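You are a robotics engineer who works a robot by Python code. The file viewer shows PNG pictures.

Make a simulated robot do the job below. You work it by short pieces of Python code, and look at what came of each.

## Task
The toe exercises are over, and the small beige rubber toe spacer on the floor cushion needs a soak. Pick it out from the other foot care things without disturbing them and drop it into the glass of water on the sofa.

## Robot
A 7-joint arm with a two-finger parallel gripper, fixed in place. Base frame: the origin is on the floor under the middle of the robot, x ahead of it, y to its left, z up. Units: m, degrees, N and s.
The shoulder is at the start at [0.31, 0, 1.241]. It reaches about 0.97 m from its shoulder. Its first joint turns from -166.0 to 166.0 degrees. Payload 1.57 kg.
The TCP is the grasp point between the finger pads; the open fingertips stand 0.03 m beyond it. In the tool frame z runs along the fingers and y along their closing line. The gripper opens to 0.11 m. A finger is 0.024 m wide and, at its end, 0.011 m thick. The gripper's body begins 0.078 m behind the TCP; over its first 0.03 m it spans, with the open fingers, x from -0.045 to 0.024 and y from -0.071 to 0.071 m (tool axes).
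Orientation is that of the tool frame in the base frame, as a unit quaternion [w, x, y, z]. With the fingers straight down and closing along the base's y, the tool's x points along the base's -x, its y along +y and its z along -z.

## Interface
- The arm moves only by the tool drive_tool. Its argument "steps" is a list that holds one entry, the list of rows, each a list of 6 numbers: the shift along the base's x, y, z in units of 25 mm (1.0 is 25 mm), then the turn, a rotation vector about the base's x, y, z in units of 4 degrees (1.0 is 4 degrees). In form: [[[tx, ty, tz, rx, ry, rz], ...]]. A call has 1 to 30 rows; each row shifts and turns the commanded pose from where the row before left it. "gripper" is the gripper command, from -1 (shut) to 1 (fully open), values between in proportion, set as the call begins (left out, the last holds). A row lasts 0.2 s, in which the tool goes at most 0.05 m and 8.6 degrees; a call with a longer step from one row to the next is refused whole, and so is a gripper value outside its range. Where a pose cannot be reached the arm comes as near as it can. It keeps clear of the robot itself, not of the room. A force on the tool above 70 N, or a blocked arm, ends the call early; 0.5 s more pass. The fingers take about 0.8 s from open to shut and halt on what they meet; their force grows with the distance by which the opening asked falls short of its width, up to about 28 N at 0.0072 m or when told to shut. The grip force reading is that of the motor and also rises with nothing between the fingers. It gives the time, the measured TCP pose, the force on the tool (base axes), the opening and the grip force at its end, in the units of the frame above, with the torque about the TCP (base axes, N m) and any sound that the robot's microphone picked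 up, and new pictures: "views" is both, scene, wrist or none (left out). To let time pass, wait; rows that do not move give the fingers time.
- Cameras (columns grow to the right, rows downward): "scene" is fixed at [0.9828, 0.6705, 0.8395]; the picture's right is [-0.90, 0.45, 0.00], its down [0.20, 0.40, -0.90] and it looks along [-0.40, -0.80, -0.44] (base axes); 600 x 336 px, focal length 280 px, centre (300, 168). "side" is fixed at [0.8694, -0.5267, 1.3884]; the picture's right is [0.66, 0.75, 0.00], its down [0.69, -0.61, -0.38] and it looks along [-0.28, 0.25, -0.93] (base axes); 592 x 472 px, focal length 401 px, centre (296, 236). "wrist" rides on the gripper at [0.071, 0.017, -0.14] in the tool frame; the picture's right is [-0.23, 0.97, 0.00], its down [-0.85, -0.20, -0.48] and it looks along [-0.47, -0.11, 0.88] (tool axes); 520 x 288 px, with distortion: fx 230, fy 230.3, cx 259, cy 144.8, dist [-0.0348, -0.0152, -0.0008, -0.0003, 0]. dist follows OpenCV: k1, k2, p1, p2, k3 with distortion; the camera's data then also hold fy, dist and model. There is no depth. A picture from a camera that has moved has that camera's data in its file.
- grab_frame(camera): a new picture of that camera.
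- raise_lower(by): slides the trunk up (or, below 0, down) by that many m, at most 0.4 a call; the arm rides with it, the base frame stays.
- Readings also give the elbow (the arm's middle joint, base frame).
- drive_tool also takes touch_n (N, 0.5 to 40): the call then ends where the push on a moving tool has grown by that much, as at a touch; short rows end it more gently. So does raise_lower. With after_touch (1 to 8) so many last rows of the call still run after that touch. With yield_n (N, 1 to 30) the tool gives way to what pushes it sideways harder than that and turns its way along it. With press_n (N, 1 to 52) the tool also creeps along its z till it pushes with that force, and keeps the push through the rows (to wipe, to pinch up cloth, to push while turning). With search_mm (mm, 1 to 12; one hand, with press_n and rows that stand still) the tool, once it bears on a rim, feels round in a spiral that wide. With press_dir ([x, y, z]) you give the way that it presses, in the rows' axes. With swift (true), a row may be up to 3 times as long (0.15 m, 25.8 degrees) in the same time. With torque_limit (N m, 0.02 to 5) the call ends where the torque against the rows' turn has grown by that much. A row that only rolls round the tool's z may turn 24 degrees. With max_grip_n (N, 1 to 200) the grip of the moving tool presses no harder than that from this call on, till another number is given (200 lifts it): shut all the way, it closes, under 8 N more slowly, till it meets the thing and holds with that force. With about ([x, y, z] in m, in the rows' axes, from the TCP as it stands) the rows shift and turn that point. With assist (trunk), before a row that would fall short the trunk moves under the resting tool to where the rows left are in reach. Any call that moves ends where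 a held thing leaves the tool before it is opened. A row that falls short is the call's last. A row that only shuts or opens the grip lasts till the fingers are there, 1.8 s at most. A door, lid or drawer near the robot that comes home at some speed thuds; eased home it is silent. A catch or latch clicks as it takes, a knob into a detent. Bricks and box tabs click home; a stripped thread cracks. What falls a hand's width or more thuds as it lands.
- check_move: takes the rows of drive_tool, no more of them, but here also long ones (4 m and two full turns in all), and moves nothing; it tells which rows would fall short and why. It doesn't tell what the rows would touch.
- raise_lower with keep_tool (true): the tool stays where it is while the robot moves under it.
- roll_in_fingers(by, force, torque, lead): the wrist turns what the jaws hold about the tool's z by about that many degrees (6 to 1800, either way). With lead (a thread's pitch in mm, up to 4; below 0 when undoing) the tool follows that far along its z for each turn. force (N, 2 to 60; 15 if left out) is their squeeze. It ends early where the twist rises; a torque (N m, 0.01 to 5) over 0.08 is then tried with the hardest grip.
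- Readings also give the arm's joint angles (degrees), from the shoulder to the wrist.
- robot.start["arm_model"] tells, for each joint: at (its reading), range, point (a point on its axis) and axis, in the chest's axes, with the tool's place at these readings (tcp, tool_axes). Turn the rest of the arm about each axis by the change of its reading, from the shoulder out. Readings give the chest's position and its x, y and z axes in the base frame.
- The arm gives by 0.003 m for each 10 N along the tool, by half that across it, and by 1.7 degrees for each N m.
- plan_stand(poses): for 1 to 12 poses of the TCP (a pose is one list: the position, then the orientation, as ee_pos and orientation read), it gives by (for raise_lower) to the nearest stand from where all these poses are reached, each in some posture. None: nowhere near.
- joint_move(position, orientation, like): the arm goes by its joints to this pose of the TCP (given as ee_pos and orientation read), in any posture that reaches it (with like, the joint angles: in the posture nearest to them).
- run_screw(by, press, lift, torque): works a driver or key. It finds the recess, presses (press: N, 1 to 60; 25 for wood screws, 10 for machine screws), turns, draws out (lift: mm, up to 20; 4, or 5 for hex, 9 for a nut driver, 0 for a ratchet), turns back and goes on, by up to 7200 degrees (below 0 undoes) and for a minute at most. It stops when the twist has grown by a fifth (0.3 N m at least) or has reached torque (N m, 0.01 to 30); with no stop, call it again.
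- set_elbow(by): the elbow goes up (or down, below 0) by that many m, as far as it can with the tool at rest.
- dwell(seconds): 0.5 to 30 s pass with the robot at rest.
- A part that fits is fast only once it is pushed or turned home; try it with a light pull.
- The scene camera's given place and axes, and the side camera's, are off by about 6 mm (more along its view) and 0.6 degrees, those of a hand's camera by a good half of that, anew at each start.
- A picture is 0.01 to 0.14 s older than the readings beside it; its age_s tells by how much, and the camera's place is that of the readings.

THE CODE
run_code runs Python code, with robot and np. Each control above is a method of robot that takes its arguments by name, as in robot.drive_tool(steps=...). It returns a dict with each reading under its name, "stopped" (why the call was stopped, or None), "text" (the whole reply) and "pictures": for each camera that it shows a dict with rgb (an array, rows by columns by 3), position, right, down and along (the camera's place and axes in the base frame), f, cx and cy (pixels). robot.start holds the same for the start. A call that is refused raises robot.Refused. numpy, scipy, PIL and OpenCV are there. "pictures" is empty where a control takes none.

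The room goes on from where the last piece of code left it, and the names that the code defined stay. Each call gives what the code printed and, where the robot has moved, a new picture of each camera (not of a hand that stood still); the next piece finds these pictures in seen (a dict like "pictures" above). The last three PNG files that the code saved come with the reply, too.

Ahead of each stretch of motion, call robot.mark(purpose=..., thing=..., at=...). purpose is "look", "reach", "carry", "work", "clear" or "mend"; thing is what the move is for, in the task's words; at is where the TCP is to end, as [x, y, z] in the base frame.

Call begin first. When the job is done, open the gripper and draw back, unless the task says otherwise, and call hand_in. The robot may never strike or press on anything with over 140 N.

Request:
begin()

```text
The code runs in /workdir/runs/start0.
clock: 0.0
ee_pos: [0.509, 0.1438, 0.7301]
orientation: [0.0, -0.001, 1.0, 0.0]
ft_force: [-0.5, -0.9, -0.2]
wrist_torque: [0.02, 0.02, 0.02]
width: 0.1101
grasp_force: 0.0
joint angles: [-52.0, -18.3, 12.2, 131.7, 4.1, -113.7, 41.9]
elbow: [0.2661, -0.0692, 0.8666]
trunk travel left (down, up): [-0.416, 0.194]
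chest position: [0.3113, 0.0003, 1.2464]
chest axes: [[1.0, 0.0002, -0.0006], [-0.0002, 1.0, 0.0002], [0.0006, -0.0002, 1.0]]
at 0 s; pictures: scene, wrist, side
```

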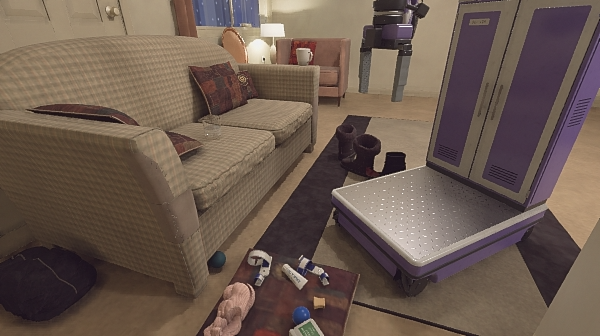

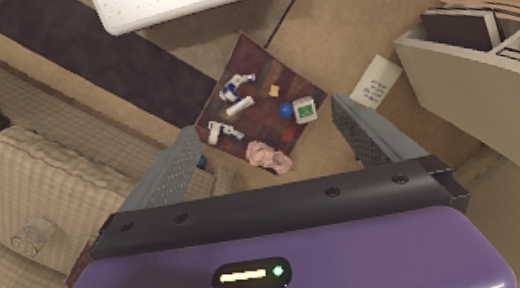

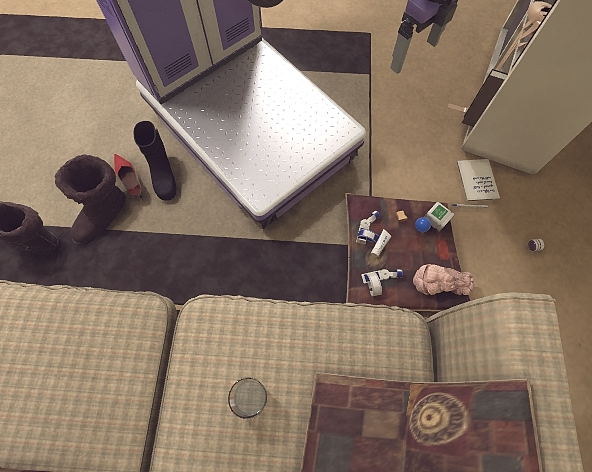

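```python
from PIL import Image
import cv2
S=robot.start
print(S.keys())
P=S['pictures']
for k,p in P.items():
    print(k,{a:b for a,b in p.items() if a!='rgb'})
def crop(p,box,name,s=8):
    im=Image.fromarray(p['rgb']).crop(box); im=im.resize((im.width*s,im.height*s),Image.BICUBIC); im.save(name)
crop(P['side'],(340,180,480,310),'a.png',7)
crop(P['scene'],(200,236,370,336),'b.png',7)
crop(P['wrist'],(190,30,340,180),'c.png',7)
print(S['arm_model'])
```

```text
dict_keys(['stopped', 'text', 'clock', 'ee_pos', 'orientation', 'ft_force', 'wrist_torque', 'width', 'grasp_force', 'joint angles', 'elbow', 'trunk travel left (down, up)', 'chest position', 'chest axes', 'pictures', 'arm_model'])
scene {'position': array([0.9828, 0.6705, 0.8395]), 'right': array([-0.8955,  0.445 ,  0.    ]), 'down': array([ 0.1968,  0.396 , -0.8969]), 'along': array([-0.3992, -0.8032, -0.4422]), 'f': 279.6, 'cx': 300.0, 'cy': 168.0, 'age_s': 0.043}
wrist {'position': array([0.4373, 0.1615, 0.8702]), 'right': array([2.248e-01, 9.744e-01, 1.000e-04]), 'down': array([ 0.8557, -0.1975,  0.4784]), 'along': array([ 0.4662, -0.1075, -0.8781]), 'f': 230.0, 'cx': 259.0, 'cy': 144.8, 'fy': 230.3, 'dist': array([-0.0348, -0.0152, -0.0008, -0.0003,  0.    ]), 'model': 'radial', 'age_s': 0.018}
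side {'position': array([ 0.8694, -0.5267,  1.3884]), 'right': array([0.662 , 0.7495, 0.    ]), 'down': array([ 0.6947, -0.6136, -0.3754]), 'along': array([-0.2814,  0.2486, -0.9268]), 'f': 400.9, 'cx': 296.0, 'cy': 236.0, 'age_s': 0.03}
{'at': [-51.97, -18.26, 12.22, 131.71, 4.09, -113.74, 41.9], 'range': [[-164.0, 164.0], [-84.0, 124.0], [-147.0, 147.0], [2.0, 147.0], [-164.0, 164.0], [-115.0, 115.0], [-172.0, 172.0]], 'point': [[-0.0008, 0.0003, 0.0949], [-0.0008, 0.0003, -0.0051], [-0.0228, -0.028, -0.1139], [-0.0461, -0.0712, -0.3792], [0.0407, 0.0034, -0.3702], [0.197, 0.1444, -0.2774], [0.1972, 0.1444, -0.3474]], 'axis': [[0.0006, -0.0002, -1.0], [0.7877, -0.6161, 0.0006], [-0.1925, -0.2471, -0.9497], [0.646, -0.7604, 0.0669], [0.6795, 0.6128, 0.4034], [0.6692, -0.7431, 0.0016], [0.0018, -0.0006, -1.0]], 'slides': [False, False, False, False, False, False, False], 'tcp': [0.1975, 0.1443, -0.5204], 'tool_axes': [[-1.0, -0.0018, -0.0018], [-0.0018, 1.0, -0.0006], [0.0018, -0.0006, -1.0]]}
at 0 s; pictures: a.png, b.png, c.png
```

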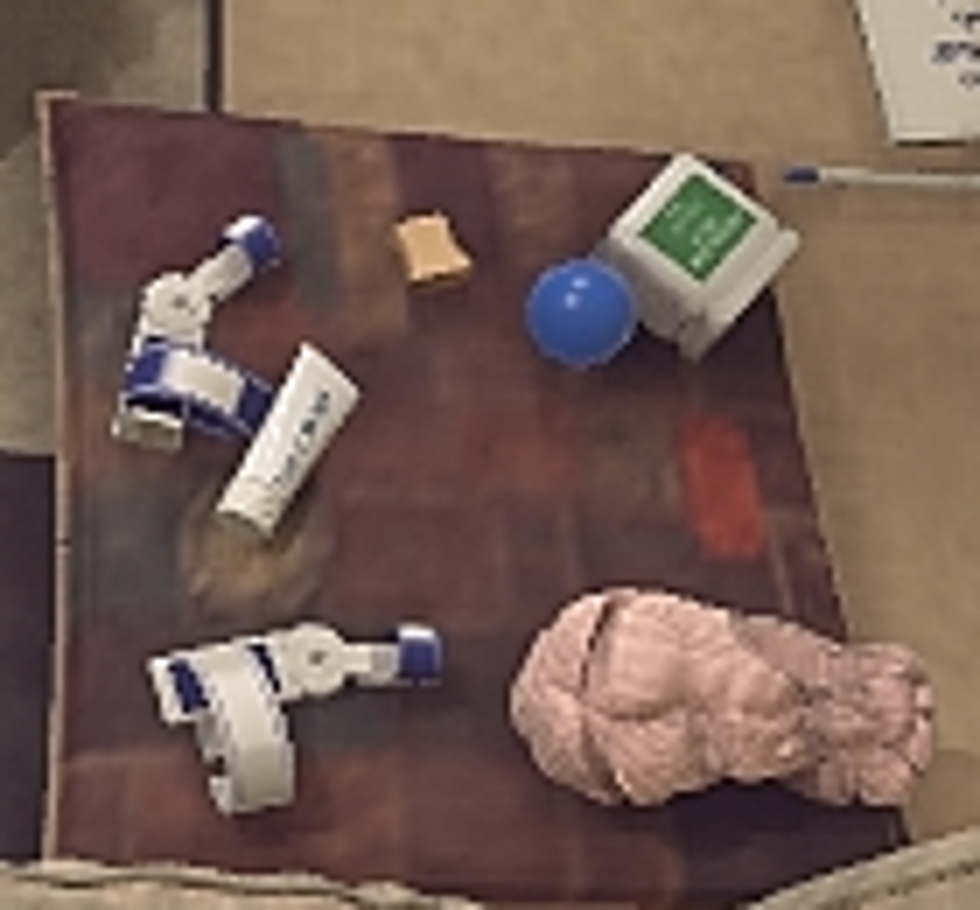

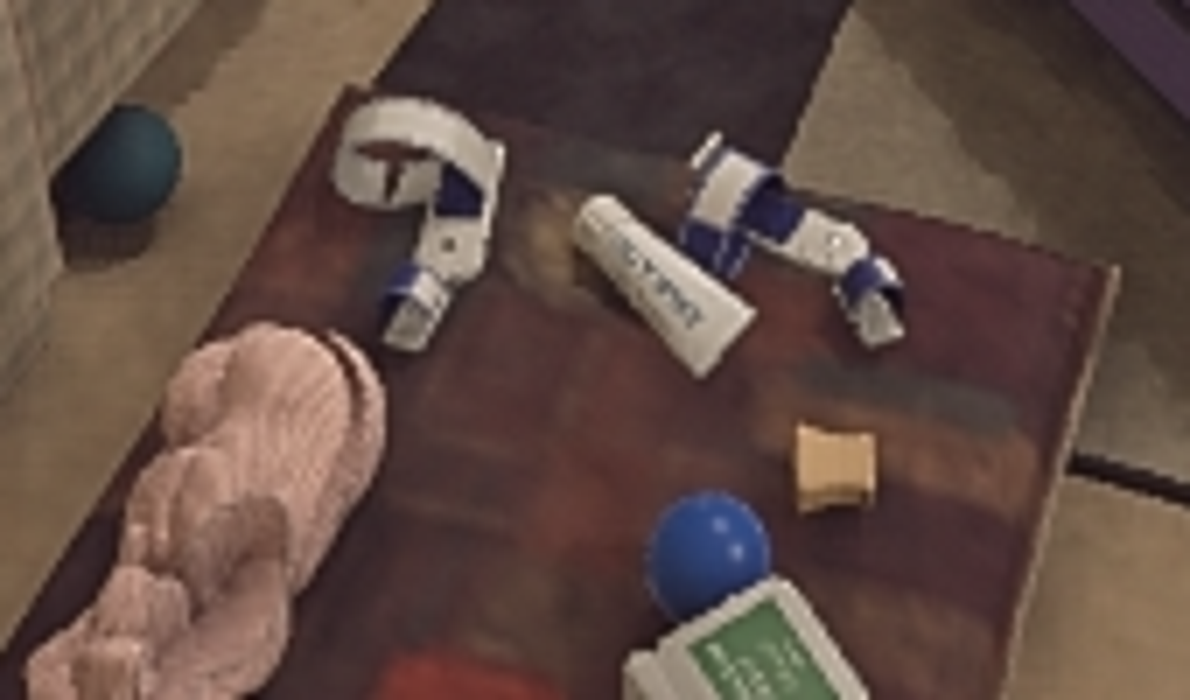

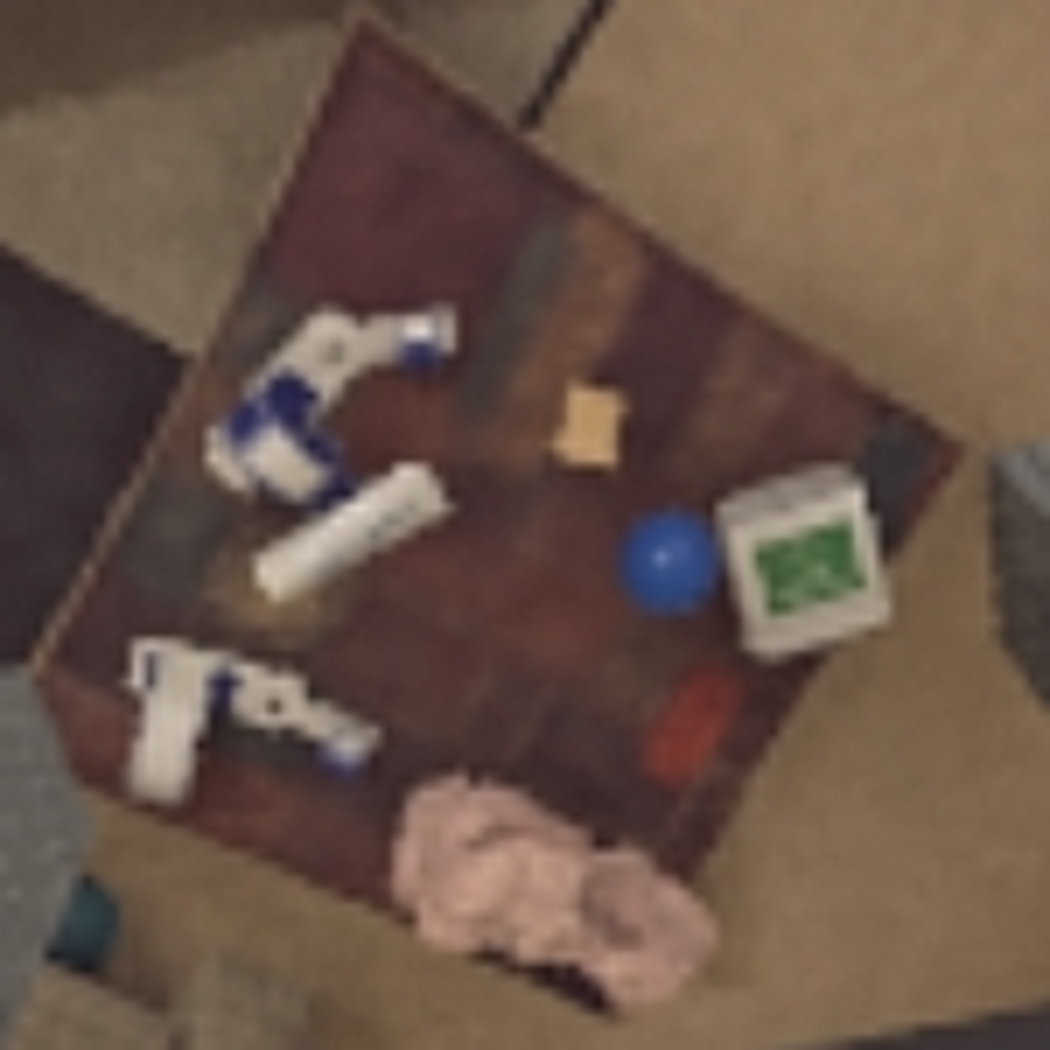

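```python
def ray(p,u,v):
    if 'dist' in p:
        K=np.array([[p['f'],0,p['cx']],[0,p['fy'],p['cy']],[0,0,1]])
        x,y=cv2.undistortPoints(np.array([[[u,v]]],float),K,np.array(p['dist']))[0,0]
    else: x,y=(u-p['cx'])/p['f'],(v-p['cy'])/p['f']
    d=x*p['right']+y*p['down']+p['along']; return np.array(p['position']),d/np.linalg.norm(d)
def tri(rs):
    A=sum(np.eye(3)-np.outer(d,d) for o,d in rs); b=sum((np.eye(3)-np.outer(d,d))@o for o,d in rs)
    X=np.linalg.solve(A,b); return X.round(4),[round(float(np.linalg.norm(np.cross(X-o,d))),4) for o,d in rs]
def onz(p,u,v,z):
    o,d=ray(p,u,v); return o+d*(z-o[2])/d[2]
def proj(p,X):
    q=np.array(X)-p['position']; c=np.array([q@p['right'],q@p['down'],q@p['along']])
    if 'dist' in p:
        K=np.array([[p['f'],0,p['cx']],[0,p['fy'],p['cy']],[0,0,1]])
        return cv2.projectPoints(c.reshape(1,3),np.zeros(3),np.zeros(3),K,np.array(p['dist']))[0][0,0]
    return np.array([p['cx']+p['f']*c[0]/c[2],p['cy']+p['f']*c[1]/c[2]])
sa=lambda x,y:ray(P['side'],340+x/7,180+y/7)
sb=lambda x,y:ray(P['scene'],200+x/7,236+y/7)
sc=lambda x,y:ray(P['wrist'],190+x/7,30+y/7)
print('spacer',tri([sa(432,250),sb(836,467),sc(592,427)]))
print('ball',tri([sa(581,312),sb(708,555),sc(668,562)]))
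print('corner',tri([sa(42,95),sb(1115,268),sc(361,12)]))
print('hinge',tri([sa(180,302),sb(836,241),sc(333,350)]))
print('hinge2',tri([sa(318,657),sb(448,245),sc(273,706)]))
print('green',tri([sa(697,227),sc(810,567)]))
crop(P['side'],(210,360,290,440),'a.png',10)
crop(P['scene'],(180,100,250,160),'b.png',12)
crop(P['wrist'],(0,200,80,270),'c.png',10)
```

```text
spacer (array([0.6633, 0.164 , 0.0763]), [0.0011, 0.001, 0.0014])
ball (array([0.738 , 0.1874, 0.0904]), [0.0018, 0.002, 0.0029])
corner (array([0.4546, 0.0966, 0.0338]), [0.002, 0.0007, 0.0025])
hinge (array([0.5973, 0.0478, 0.0732]), [0.0015, 0.0014, 0.0014])
hinge2 (array([ 0.7751, -0.0362,  0.0739]), [0.002, 0.0019, 0.0021])
green (array([0.7487, 0.2581, 0.105 ]), [0.0002, 0.0002])
at 0 s; pictures: a.png, b.png, c.png
```

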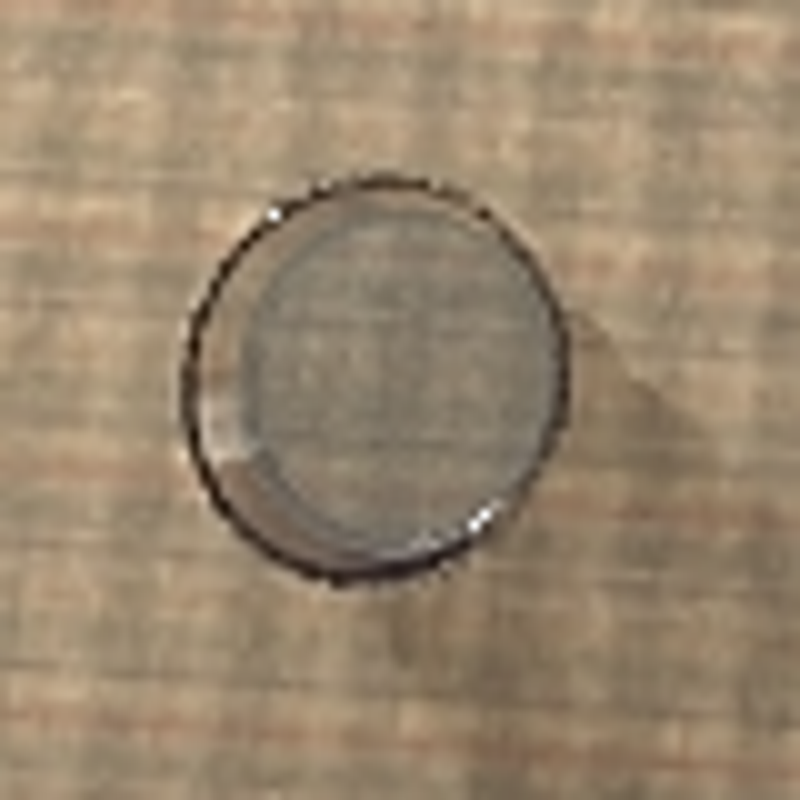

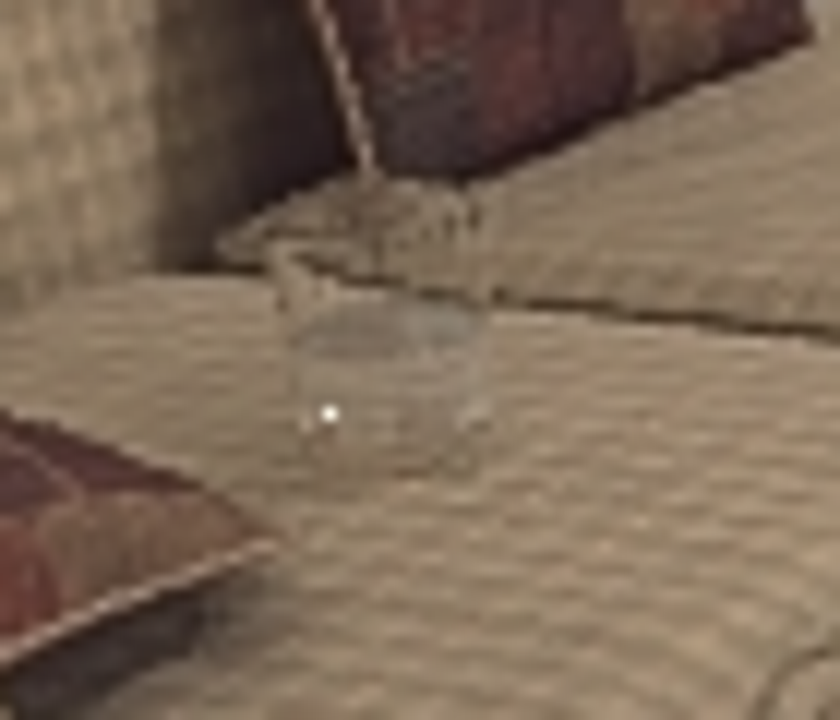

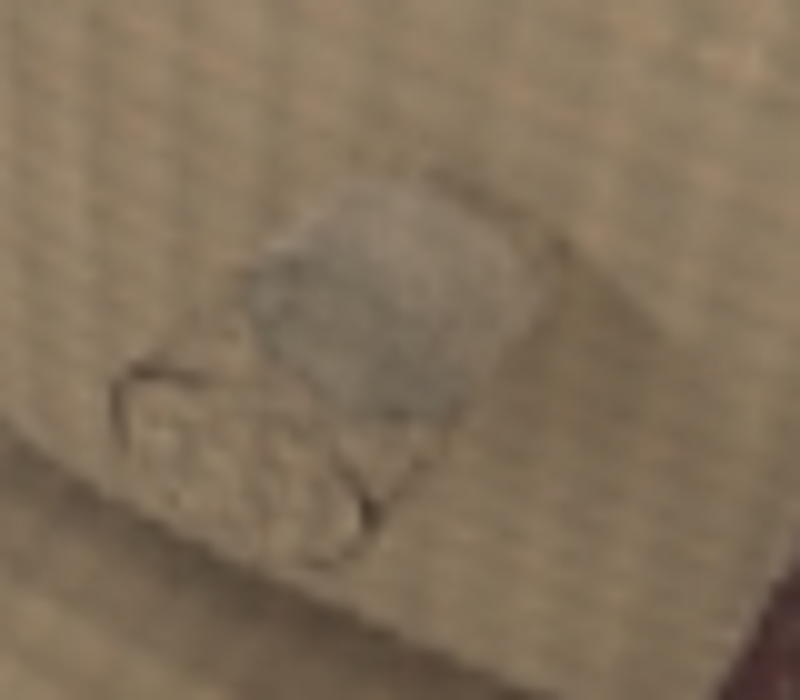

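```python
rim,e=tri([ray(P['side'],247.7,398.0),ray(P['scene'],211.3,118),ray(P['wrist'],24.5,246.8)]);print(rim,e)
print('water',tri([ray(P['side'],250.3,398.3),ray(P['scene'],212.2,127.7),ray(P['wrist'],35.5,233.5)]))
for u,v in [(228.6,399),(266.8,396),(248.5,377.8),(246.5,418)]:
    q=onz(P['side'],u,v,rim[2]);print(q,np.linalg.norm(q-rim))
print('spacer corners')
for x,y in [(392,226),(440,212),(472,263),(418,285)]: print(onz(P['side'],340+x/7,180+y/7,0.08))
for x,y in [(798,425),(874,432),(877,492),(800,500)]: print(onz(P['scene'],200+x/7,236+y/7,0.08))
for x,y in [(570,385),(624,393),(618,468),(555,462)]: print(onz(P['wrist'],190+x/7,30+y/7,0.08))
fr={c:[robot.grab_frame(camera=c)['pictures'][c]['rgb'].astype(float) for i in range(6)] for c in ['scene','side','wrist']}
A={c:dict(P[c],rgb=np.mean(fr[c],0).astype(np.uint8)) for c in fr}
crop(A['side'],(388,202,416,230),'a.png',28)
crop(A['scene'],(305,289,333,317),'b.png',28)
crop(A['wrist'],(260,77,288,105),'c.png',28)
```

```text
[ 0.8019 -0.5976  0.4893] [0.0039, 0.0069, 0.0067]
water (array([ 0.8022, -0.5986,  0.4425]), [0.003, 0.0051, 0.0046])
[ 0.77757537 -0.63238976  0.4893    ] 0.04245014497645278
[ 0.82567245 -0.56919019  0.4893    ] 0.03704384990369028
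[ 0.77256616 -0.57526739  0.4893    ] 0.03686759806642901
[ 0.83026418 -0.62708339  0.4893    ] 0.040912070874286825
spacer corners
[0.64178831 0.15578186 0.08      ]
[0.65270458 0.18021535 0.08      ]
[0.68335044 0.17116599 0.08      ]
[0.67349406 0.14133804 0.08      ]
[0.66886892 0.13879984 0.08      ]
[0.63989457 0.15733104 0.08      ]
[0.65453453 0.18425384 0.08      ]
[0.68665755 0.17269093 0.08      ]
[0.63888303 0.15887569 0.08      ]
[0.64867645 0.1839815  0.08      ]
[0.68516151 0.17403568 0.08      ]
[0.67505293 0.14379192 0.08      ]
at 0 s; pictures: a.png, b.png, c.png
```

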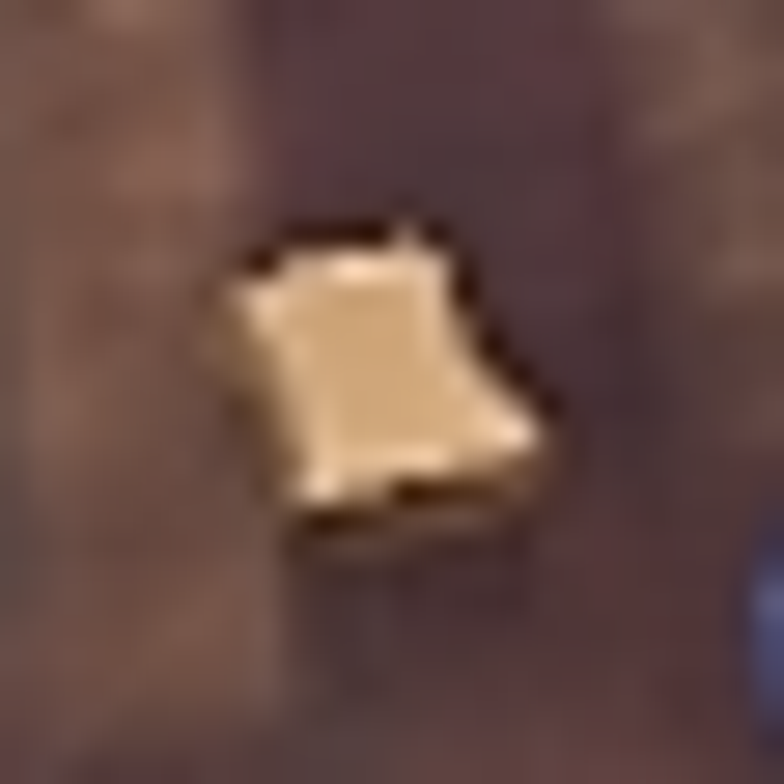

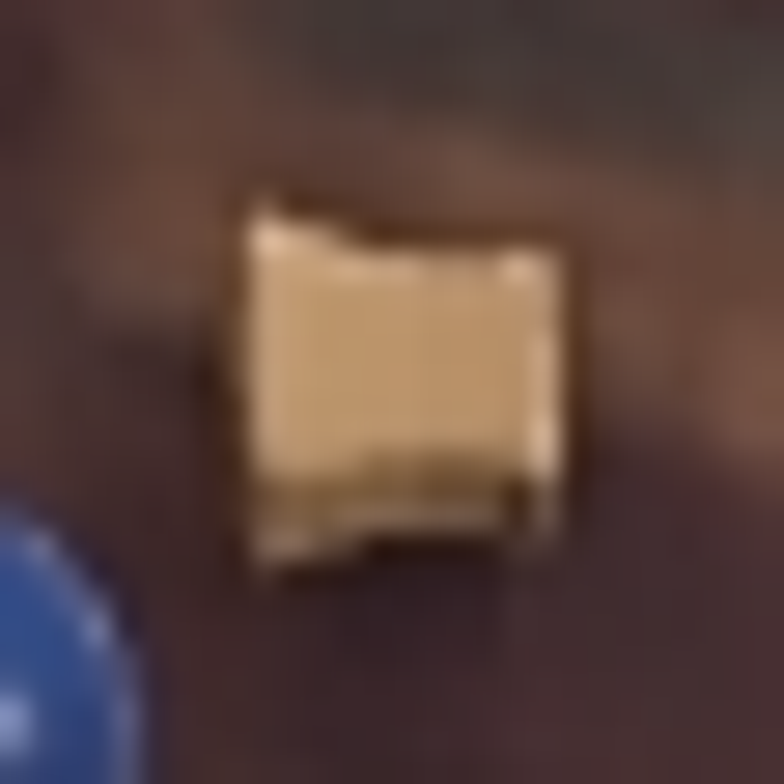

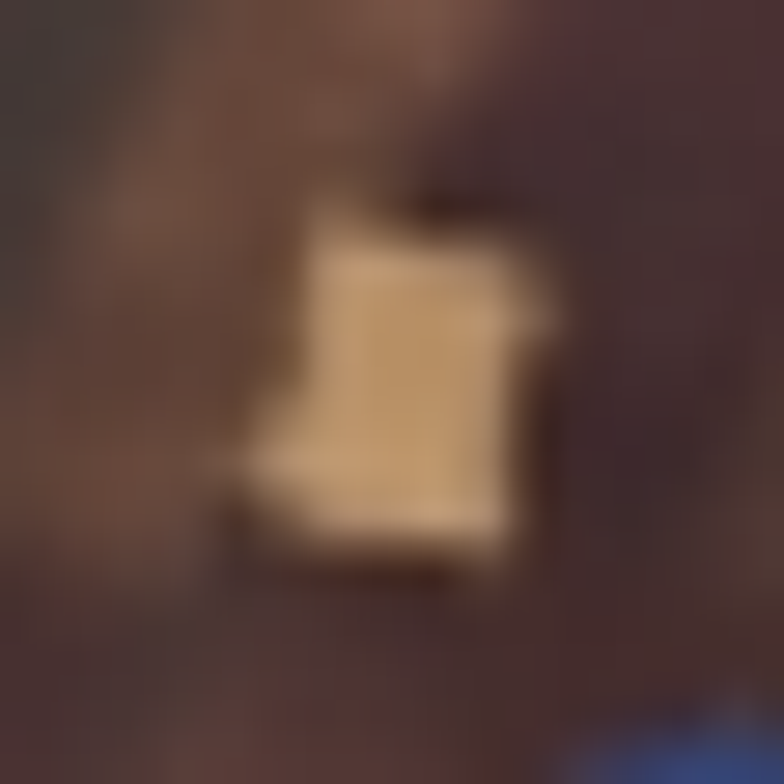

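```python
from scipy.spatial.transform import Rotation as R
def q2R(q): return R.from_quat([q[1],q[2],q[3],q[0]])
def R2q(r): x,y,z,w=r.as_quat(); return [float(w),float(x),float(y),float(z)]
R0=q2R([0,0,1,0])
def ori(yaw): return R.from_euler('z',yaw,degrees=True)*R0
g=[0.663,0.163,0.095]+R2q(ori(-21))
g2=[0.663,0.163,0.25]+R2q(ori(-21))
print(robot.plan_stand(poses=[g,g2])['text'])
for yaw in (-21,-50,-80):
    d=[0.802,-0.598,0.52]+R2q(ori(yaw)); d2=[0.802,-0.598,0.64]+R2q(ori(yaw))
    print(yaw,robot.plan_stand(poses=[g,g2,d,d2])['text'])
print(robot.check_move(steps=[[[0.154/.025,0.02/.025,-0.5/.025,0,0,-21/4]]])['text'])
# sofa geometry
print('arm front top', tri([ray(P['side'],552,297),ray(P['scene'],131,140)]))
print('arm front top inner', tri([ray(P['side'],490,296),ray(P['scene'],163,129)]))
for u,v in [(185,298),(300,305),(425,315)]: print('seat front',onz(P['side'],u,v,0.38))
for u,v in [(316,374),(305,470),(530,380)]: print('pillow',onz(P['side'],u,v,0.45))
```

```text
by: -0.4
-21 by: None
-50 by: None
-80 by: None
would fall short: row 1 (row 1: the arm is stretched; short by 0.14 m and 6.0 degrees; the last pose is in reach with the trunk moved by -0.25 m; with assist the robot looks for a place from which the rows are in reach)
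arm front top (array([ 1.0614, -0.0305,  0.6177]), [0.0015, 0.0015])
arm front top inner (array([ 0.9873, -0.114 ,  0.6078]), [0.0044, 0.0044])
seat front [ 0.50360374 -0.58180027  0.38      ]
seat front [ 0.71151187 -0.37365175  0.38      ]
seat front [ 0.93843294 -0.15503249  0.38      ]
pillow [ 0.86118841 -0.46025441  0.45      ]
pillow [ 0.98318624 -0.60263267  0.45      ]
pillow [ 1.18277539 -0.1150846   0.45      ]
at 0 s; pictures: scene, wrist, side
```

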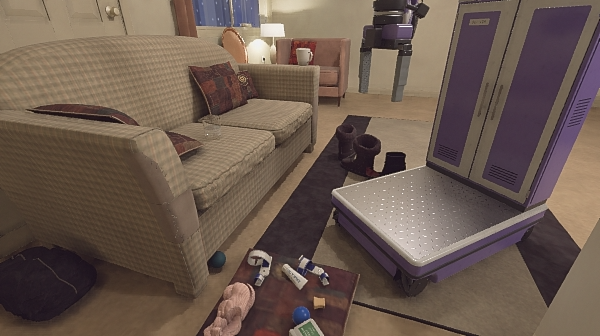

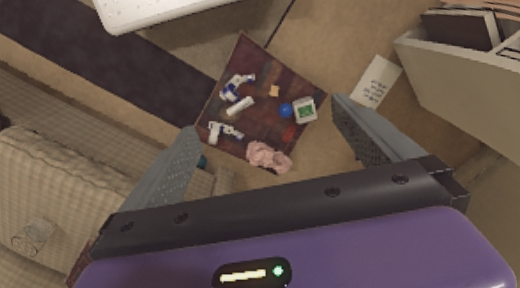

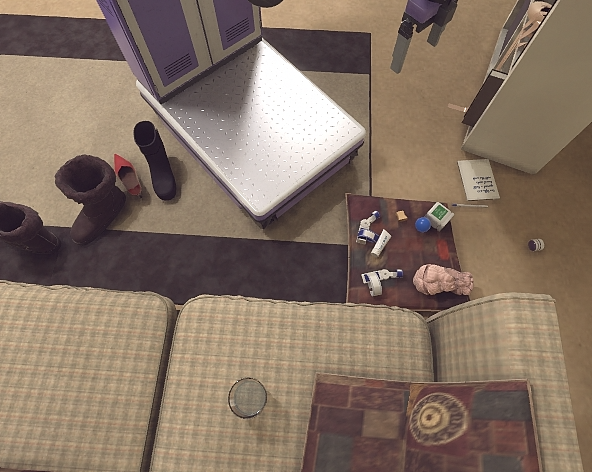

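```python
def ori2(yaw,tilt): return R.from_euler('z',yaw,degrees=True)*R.from_euler('y',-tilt,degrees=True)*R0
for tilt in (15,20,25,30,35):
    r=ori2(-50,tilt); z=r.as_matrix()[:,2]
    p=np.array([0.802,-0.598,0.505])-0.024*z
    print(tilt,z.round(2),p.round(3),robot.plan_stand(poses=[g,g2,list(p)+R2q(r),list(p+[0,0,0.08])+R2q(r)])['text'])
for z in (0.11,0.10,0.09,0.08,0.07):
    print(z,robot.plan_stand(poses=[[0.663,0.163,z]+R2q(ori(-21))])['text'])
M=S['arm_model'];pts=np.array(M['point'])
print(np.linalg.norm(pts[3]-pts[1]),np.linalg.norm(pts[5]-pts[3]),np.linalg.norm(np.array(M['tcp'])-pts[5]))
for u,v in [(365,130),(260,218)]: print('base corner',onz(P['side'],u,v,0.22))
print(tri([ray(P['side'],364,132),ray(P['scene'],414,262),ray(P['wrist'],110,33)]))
```

```text
15 [ 0.17 -0.2  -0.97] [ 0.798 -0.593  0.528] by: None
20 [ 0.22 -0.26 -0.94] [ 0.797 -0.592  0.528] by: None
25 [ 0.27 -0.32 -0.91] [ 0.795 -0.59   0.527] by: -0.4
30 [ 0.32 -0.38 -0.87] [ 0.794 -0.589  0.526] by: -0.4
35 [ 0.37 -0.44 -0.82] [ 0.793 -0.587  0.525] by: -0.4
0.11 by: -0.4
0.1 by: -0.4
0.09 by: -0.4
0.08 by: -0.4
0.07 by: -0.4
0.3835559281252214 0.340505814928321 0.24300053497883498
base corner [0.37362336 0.23549194 0.22      ]
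base corner [ 0.39169121 -0.25853411  0.22      ]
(array([0.4215, 0.114 , 0.3636]), [0.0255, 0.2039, 0.2179])
at 0 s; pictures: scene, wrist, side
```

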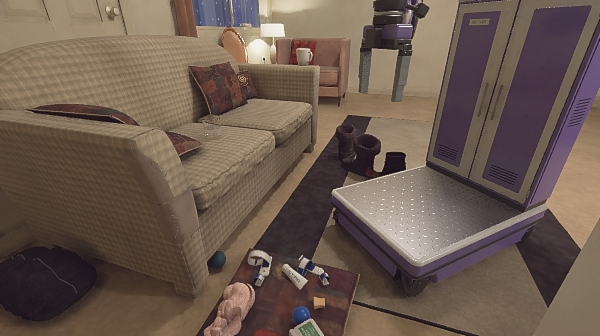

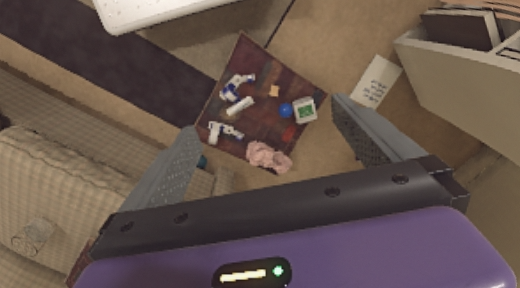

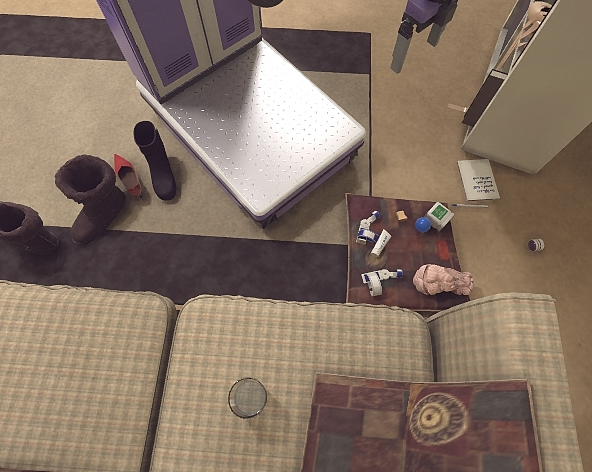

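```python
def show(r): print(r['text'])
def line_rows(p0,r0,p1,r1,n):
    t=np.linspace(0,1,n+1); s=0.5*t+0.5*(3*t**2-2*t**3)
    rv=(r1*r0.inv()).as_rotvec(degrees=True); d=np.array(p1)-np.array(p0)
    return [list(map(float,np.r_[d*ds/0.025,rv*ds/4])) for ds in np.diff(s)]
pre=[0.663,0.163,0.165]
robot.mark(purpose='reach',thing='toe spacer',at=pre)
r=robot.raise_lower(by=-0.4); show(r)
rows=line_rows(r['ee_pos'],q2R(r['orientation']),pre,ori(-21),9)
c=robot.check_move(steps=[rows]); show(c)
if r['stopped'] is None and 'would fall short' not in c['text']:
    r=robot.drive_tool(steps=[rows],gripper=0.0,views='both'); show(r)
```

```text
clock: 5.3
ee_pos: [0.5089, 0.1434, 0.3316]
orientation: [0.0, -0.001, 1.0, 0.0]
ft_force: [0.2, 0.8, 0.2]
wrist_torque: [0.03, 0.0, 0.01]
width: 0.1101
grasp_force: 0.0
joint angles: [-51.9, -18.2, 12.3, 131.8, 4.1, -113.9, 41.8]
elbow: [0.2644, -0.07, 0.4669]
trunk travel left (down, up): [-0.016, 0.594]
chest position: [0.3099, 0.0, 0.8463]
chest axes: [[1.0, 0.0, -0.0006], [0.0, 1.0, 0.0002], [0.0006, -0.0002, 1.0]]
every row is in reach
clock: 7.5
ee_pos: [0.6618, 0.163, 0.1647]
orientation: [-0.003, 0.181, 0.983, -0.001]
ft_force: [0.2, -0.3, 0.5]
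wrist_torque: [0.0, -0.01, 0.0]
width: 0.0551
grasp_force: 0.0
joint angles: [-42.9, 2.5, 19.1, 84.0, -0.7, -86.7, 44.8]
elbow: [0.3538, 0.0282, 0.4585]
joints allow a turn about the tool's z of: [120.0, -210.0]
trunk travel left (down, up): [-0.016, 0.594]
chest position: [0.31, 0.0001, 0.8465]
chest axes: [[1.0, 0.0, -0.0008], [0.0, 1.0, 0.0001], [0.0008, -0.0001, 1.0]]
at 8 s; pictures: scene, wrist, side
```

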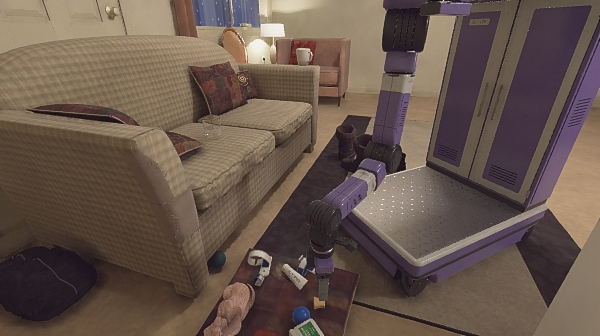

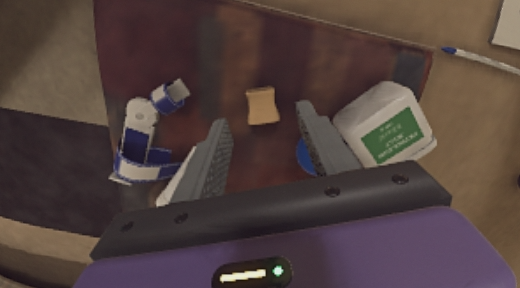

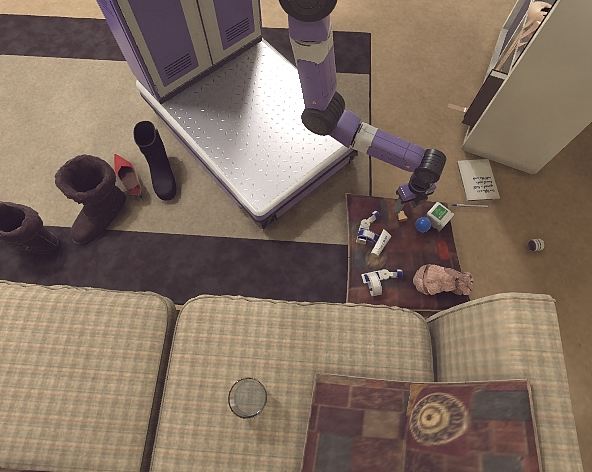

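```python
W1=seen['wrist'];S1=dict(seen); r1=r
def avg(c,n=6):
    ps=[robot.grab_frame(camera=c)['pictures'][c] for i in range(n)]
    return dict(ps[-1],rgb=np.mean([p['rgb'].astype(float) for p in ps],0).astype(np.uint8))
W1=avg('wrist'); C1=avg('scene')
crop(W1,(236,80,286,130),'a.png',18)
crop(W1,(150,60,370,200),'b.png',5)
crop(C1,(295,255,345,320),'c.png',14)
print({a:b for a,b in W1.items() if a!='rgb'})
```

```text
{'position': array([0.6023, 0.2042, 0.3037]), 'right': array([ 0.56  ,  0.8285, -0.0047]), 'down': array([ 0.7305, -0.4911,  0.4746]), 'along': array([ 0.391 , -0.2691, -0.8802]), 'f': 230.0, 'cx': 259.0, 'cy': 144.8, 'fy': 230.3, 'dist': array([-0.0348, -0.0152, -0.0008, -0.0003,  0.    ]), 'model': 'radial', 'age_s': 0.042}
at 8 s; pictures: a.png, b.png, c.png
```

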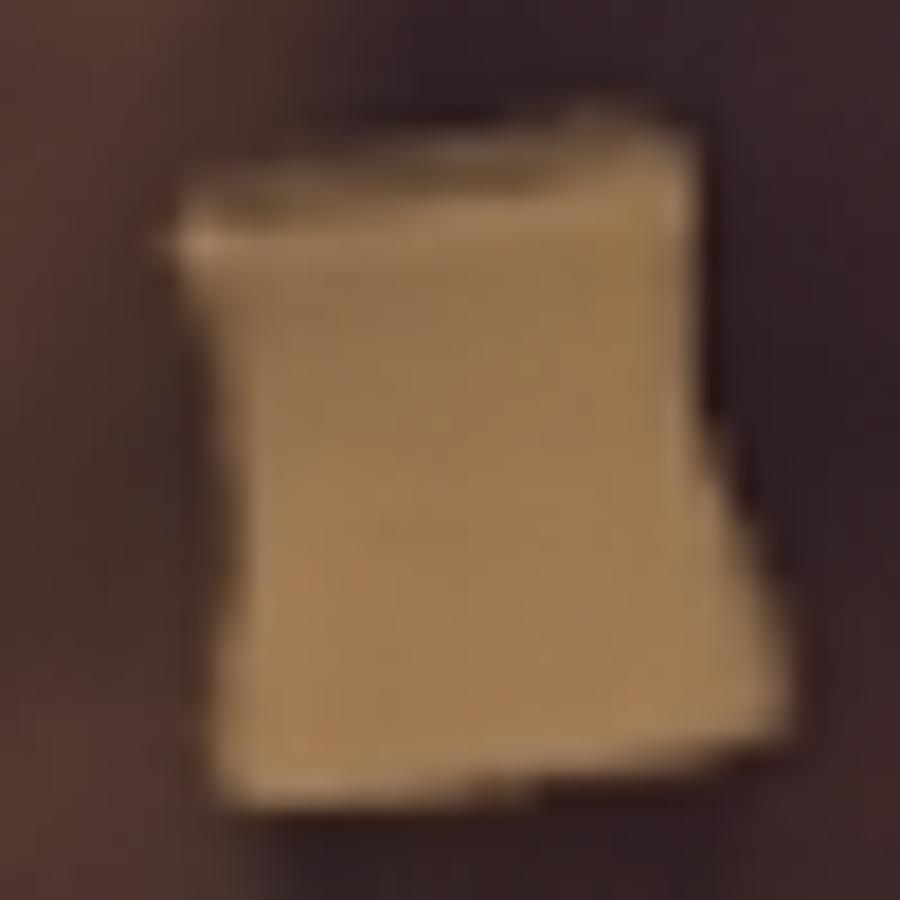

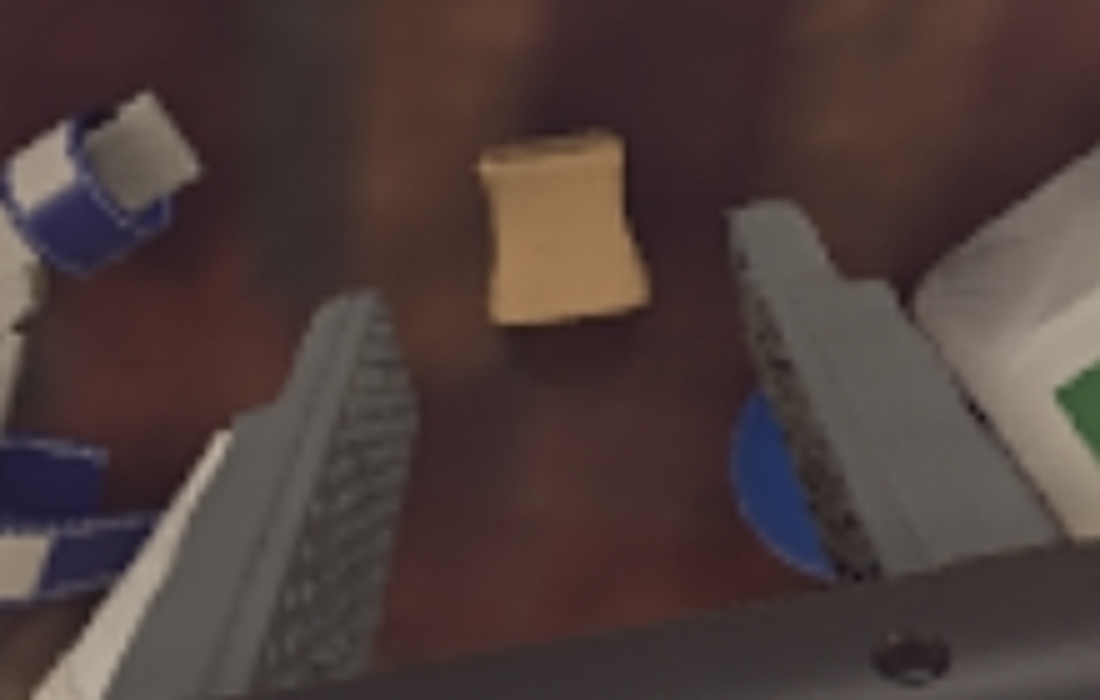

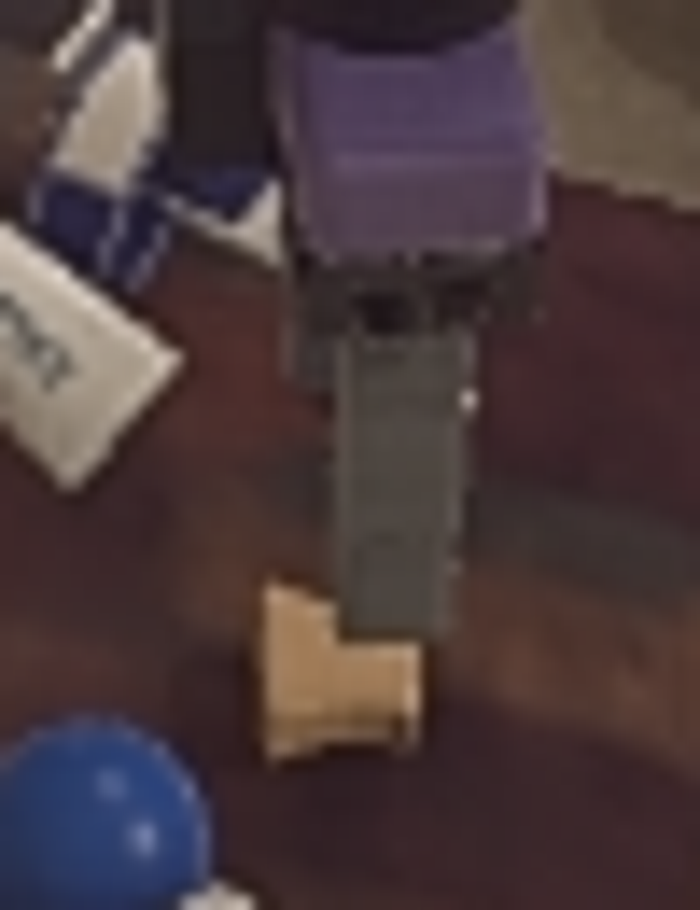

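```python
wa=lambda x,y:ray(W1,236+x/18,80+y/18)
s2=lambda x,y:ray(P['side'],388+x/28,202+y/28)
c2=lambda x,y:ray(P['scene'],305+x/28,289+y/28)
cs=[]
for w,s,c in [((172,240),(228,288),(558,252)),((695,180),(440,238),(556,478)),((797,738),(548,440),(252,492)),((220,810),(300,508),(248,205))]:
    X,e=tri([wa(*w),s2(*s),c2(*c)]);cs.append(X);print(X,e,tri([wa(*w),c2(*c)]),tri([wa(*w),s2(*s)]))
for z in (0.072,0.078,0.084):
    q=np.array([onz(W1,236+x/18,80+y/18,z) for x,y in [(172,240),(695,180),(797,738),(220,810),(243,500),(700,420)]])
    ax=(q[2]+q[3]-q[0]-q[1])/2
    print(z,q[:4].mean(0).round(4),'len',np.linalg.norm(ax).round(4),'yaw',np.degrees(np.arctan2(ax[1],ax[0])).round(1),'w',[np.linalg.norm(q[i]-q[i+1]).round(4) for i in (0,2,4)],'waist',q[4:].mean(0).round(4))
Rm=q2R(r['orientation']).as_matrix();p=np.array(r['ee_pos'])
for t in [(0.012,-0.0275,0.03),(-0.012,-0.0275,0.03),(0.012,0.0275,0.03),(0.012,0.0385,0.03),(-0.012,0.0385,0.03)]:
    X=p+Rm@np.array(t); print(t,((proj(W1,X)-[150,60])*5).round(),((proj(C1,X)-[295,255])*14).round())
print('bottom corner',onz(P['scene'],305+255/28,289+568/28,0.066),onz(P['scene'],305+252/28,289+492/28,0.08))
```

```text
[0.643  0.1575 0.081 ] [0.0032, 0.0018, 0.0028] (array([0.6439, 0.1602, 0.086 ]), [0.0022, 0.0022]) (array([0.6443, 0.1565, 0.0815]), [0.0021, 0.0021])
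[0.6568 0.1827 0.0812] [0.0025, 0.0018, 0.0015] (array([0.6577, 0.1842, 0.0839]), [0.0015, 0.0015]) (array([0.6573, 0.1818, 0.0825]), [0.002, 0.002])
[0.6869 0.1706 0.0832] [0.0024, 0.0026, 0.0011] (array([0.6882, 0.1717, 0.0846]), [0.001, 0.001]) (array([0.6865, 0.1697, 0.0857]), [0.0022, 0.0022])
[0.6715 0.14   0.0844] [0.0028, 0.0022, 0.0012] (array([0.6724, 0.1428, 0.0888]), [0.0007, 0.0007]) (array([0.6722, 0.1397, 0.084 ]), [0.0024, 0.0024])
0.072 [0.6705 0.1609 0.072 ] len 0.0348 yaw -26.5 w [np.float64(0.0298), np.float64(0.0352), np.float64(0.027)] waist [0.6684 0.1622 0.072 ]
0.078 [0.6687 0.162  0.078 ] len 0.0339 yaw -26.5 w [np.float64(0.029), np.float64(0.0343), np.float64(0.0263)] waist [0.6667 0.1633 0.078 ]
0.084 [0.667  0.1631 0.084 ] len 0.033 yaw -26.5 w [np.float64(0.0283), np.float64(0.0334), np.float64(0.0256)] waist [0.665  0.1644 0.084 ]
(0.012, -0.0275, 0.03) [356. 288.] [389. 375.]
(-0.012, -0.0275, 0.03) [400. 419.] [282. 383.]
(0.012, 0.0275, 0.03) [702. 210.] [433. 585.]
(0.012, 0.0385, 0.03) [774. 195.] [442. 630.]
(-0.012, 0.0385, 0.03) [794. 336.] [328. 640.]
bottom corner [0.68482855 0.16891443 0.066     ] [0.68600631 0.16971799 0.08      ]
at 8 s; pictures: none, as the robot has not moved
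```

```python
gp=[0.6640,0.1610,0.0995]
robot.mark(purpose='reach',thing='toe spacer',at=gp)
rows=line_rows(pre,ori(-21),gp,ori(-25),8)
r=robot.drive_tool(steps=[rows],touch_n=3,views='both'); show(r)
crop(r['pictures']['wrist'],(170,70,370,200),'a.png',5)
crop(r['pictures']['scene'],(295,265,345,330),'b.png',14)
```

```text
clock: 11.2
ee_pos: [0.6617, 0.1621, 0.0979]
orientation: [-0.001, 0.217, 0.976, 0.0]
ft_force: [0.0, -0.4, -0.3]
wrist_torque: [-0.04, -0.02, 0.02]
width: 0.0551
grasp_force: 0.0
joint angles: [-41.5, 5.5, 19.3, 69.0, -1.9, -74.3, 47.8]
elbow: [0.3739, 0.0393, 0.4662]
joints allow a turn about the tool's z of: [120.0, -220.0]
trunk travel left (down, up): [-0.016, 0.594]
chest position: [0.31, 0.0002, 0.8464]
chest axes: [[1.0, 0.0, -0.0008], [0.0, 1.0, 0.0], [0.0008, 0.0, 1.0]]
at 11 s; pictures: scene, wrist, side, a.png, b.png
```

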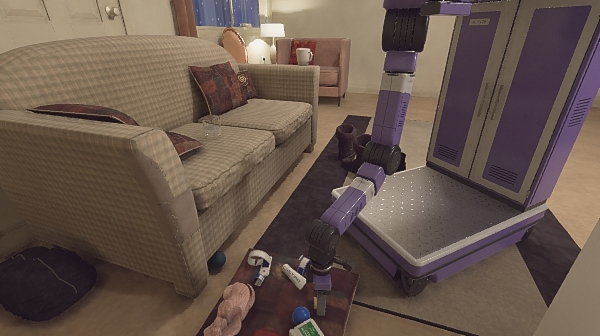

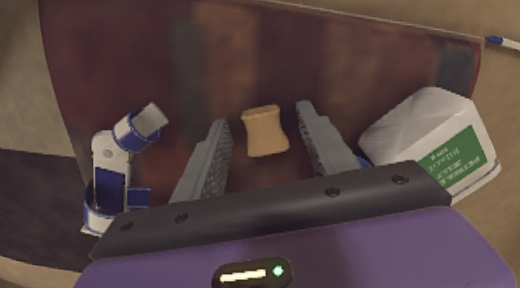

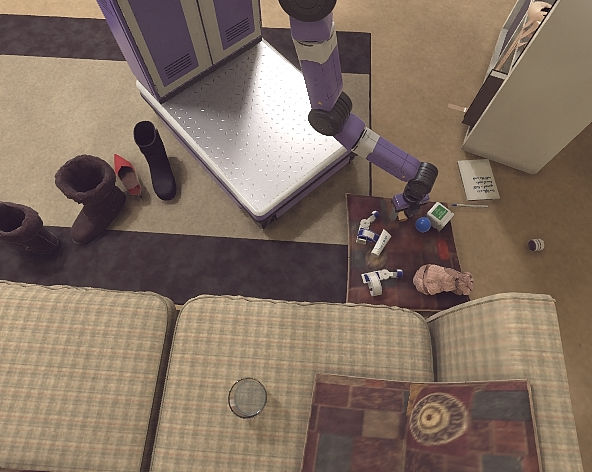

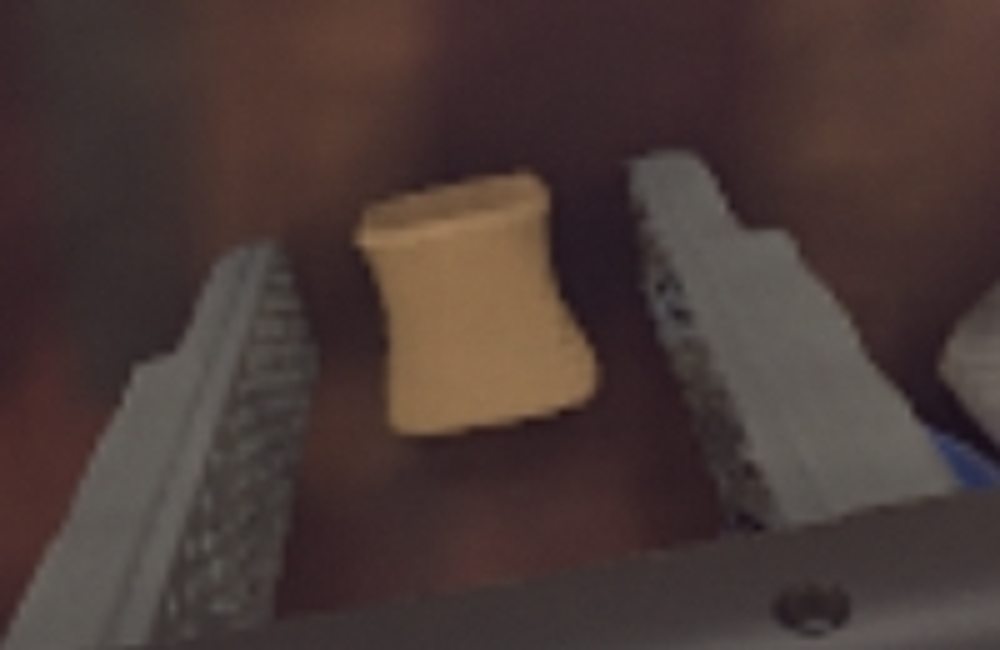

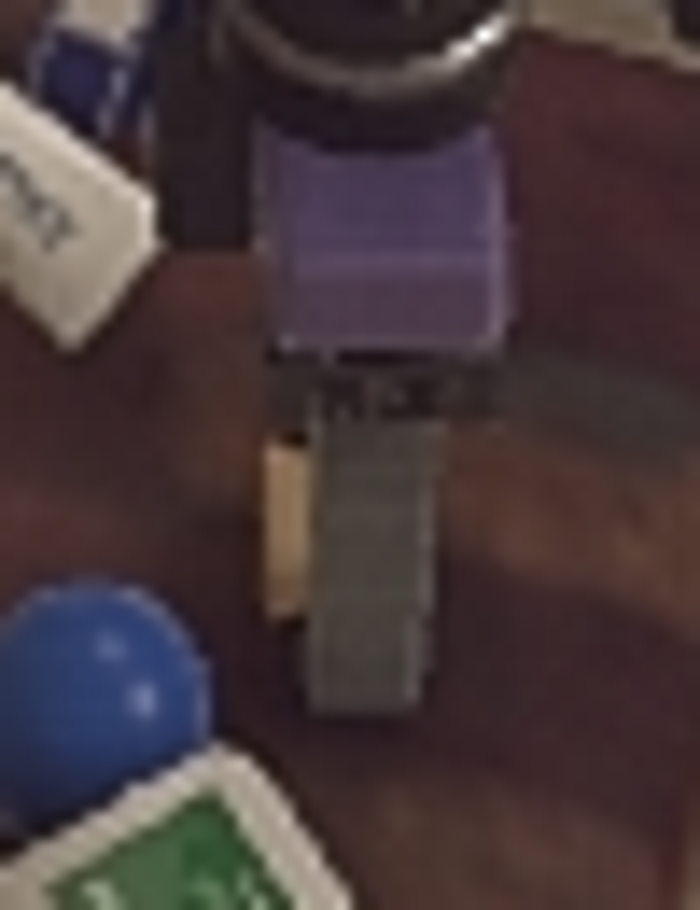

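```python
W2=avg('wrist'); r2=r
wb=lambda x,y:ray(W2,170+x/5,70+y/5)
for a,b in [((172,240),(356,240)),((695,180),(549,203)),((797,738),(598,395)),((220,810),(390,435)),((620,110),(525,172))]:
    print(tri([wa(*a),wb(*b)]))
def mask(p,box):
    im=cv2.resize(p['rgb'][box[1]:box[3],box[0]:box[2]],None,fx=8,fy=8,interpolation=cv2.INTER_CUBIC).astype(float)
    gch=im[...,1]; m=(gch>(np.percentile(gch,90)+np.percentile(gch,20))/2)
    n,l,st,ce=cv2.connectedComponentsWithStats(m.astype(np.uint8)); i=1+np.argmax(st[1:,4]); return st[i,4]/64,ce[i]/8+box[:2]
a1,ce1=mask(W1,(236,80,286,130));a2,ce2=mask(W2,(236,98,294,163));print(a1,a2,np.sqrt(a2/a1),tri([ray(W1,*ce1),ray(W2,*ce2)]))
D2=avg('side'); crop(D2,(385,195,420,230),'a.png',24); crop(W2,(225,92,305,168),'b.png',12)
Rm=q2R(r['orientation']).as_matrix();p=np.array(r['ee_pos'])
for t in [(0.012,0.0385,0.03),(-0.012,0.0385,0.03),(0.012,-0.0385,0.03),(-0.012,-0.0385,0.03)]:
    X=p+Rm@np.array(t); print(t,((proj(C1,X)-[295,265])*14).round(),((proj(D2,X)-[385,195])*24).round())
```

```text
(array([0.6474, 0.1566, 0.0768]), [0.0004, 0.0004])
(array([0.6608, 0.1826, 0.0766]), [0.0004, 0.0004])
(array([0.6922, 0.1698, 0.0765]), [0.0003, 0.0003])
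(array([0.6767, 0.1392, 0.0776]), [0.0003, 0.0003])
(array([0.6585, 0.1803, 0.0635]), [0.0008, 0.0008])
950.546875 1755.109375 1.3588306171152085 (array([0.6724, 0.1598, 0.0629]), [0.0001, 0.0001])
(0.012, 0.0385, 0.03) [415. 704.] [577. 378.]
(-0.012, 0.0385, 0.03) [303. 707.] [638. 516.]
(0.012, -0.0385, 0.03) [381. 402.] [104. 508.]
(-0.012, -0.0385, 0.03) [278. 404.] [162. 648.]
at 11 s; pictures: a.png, b.png
```

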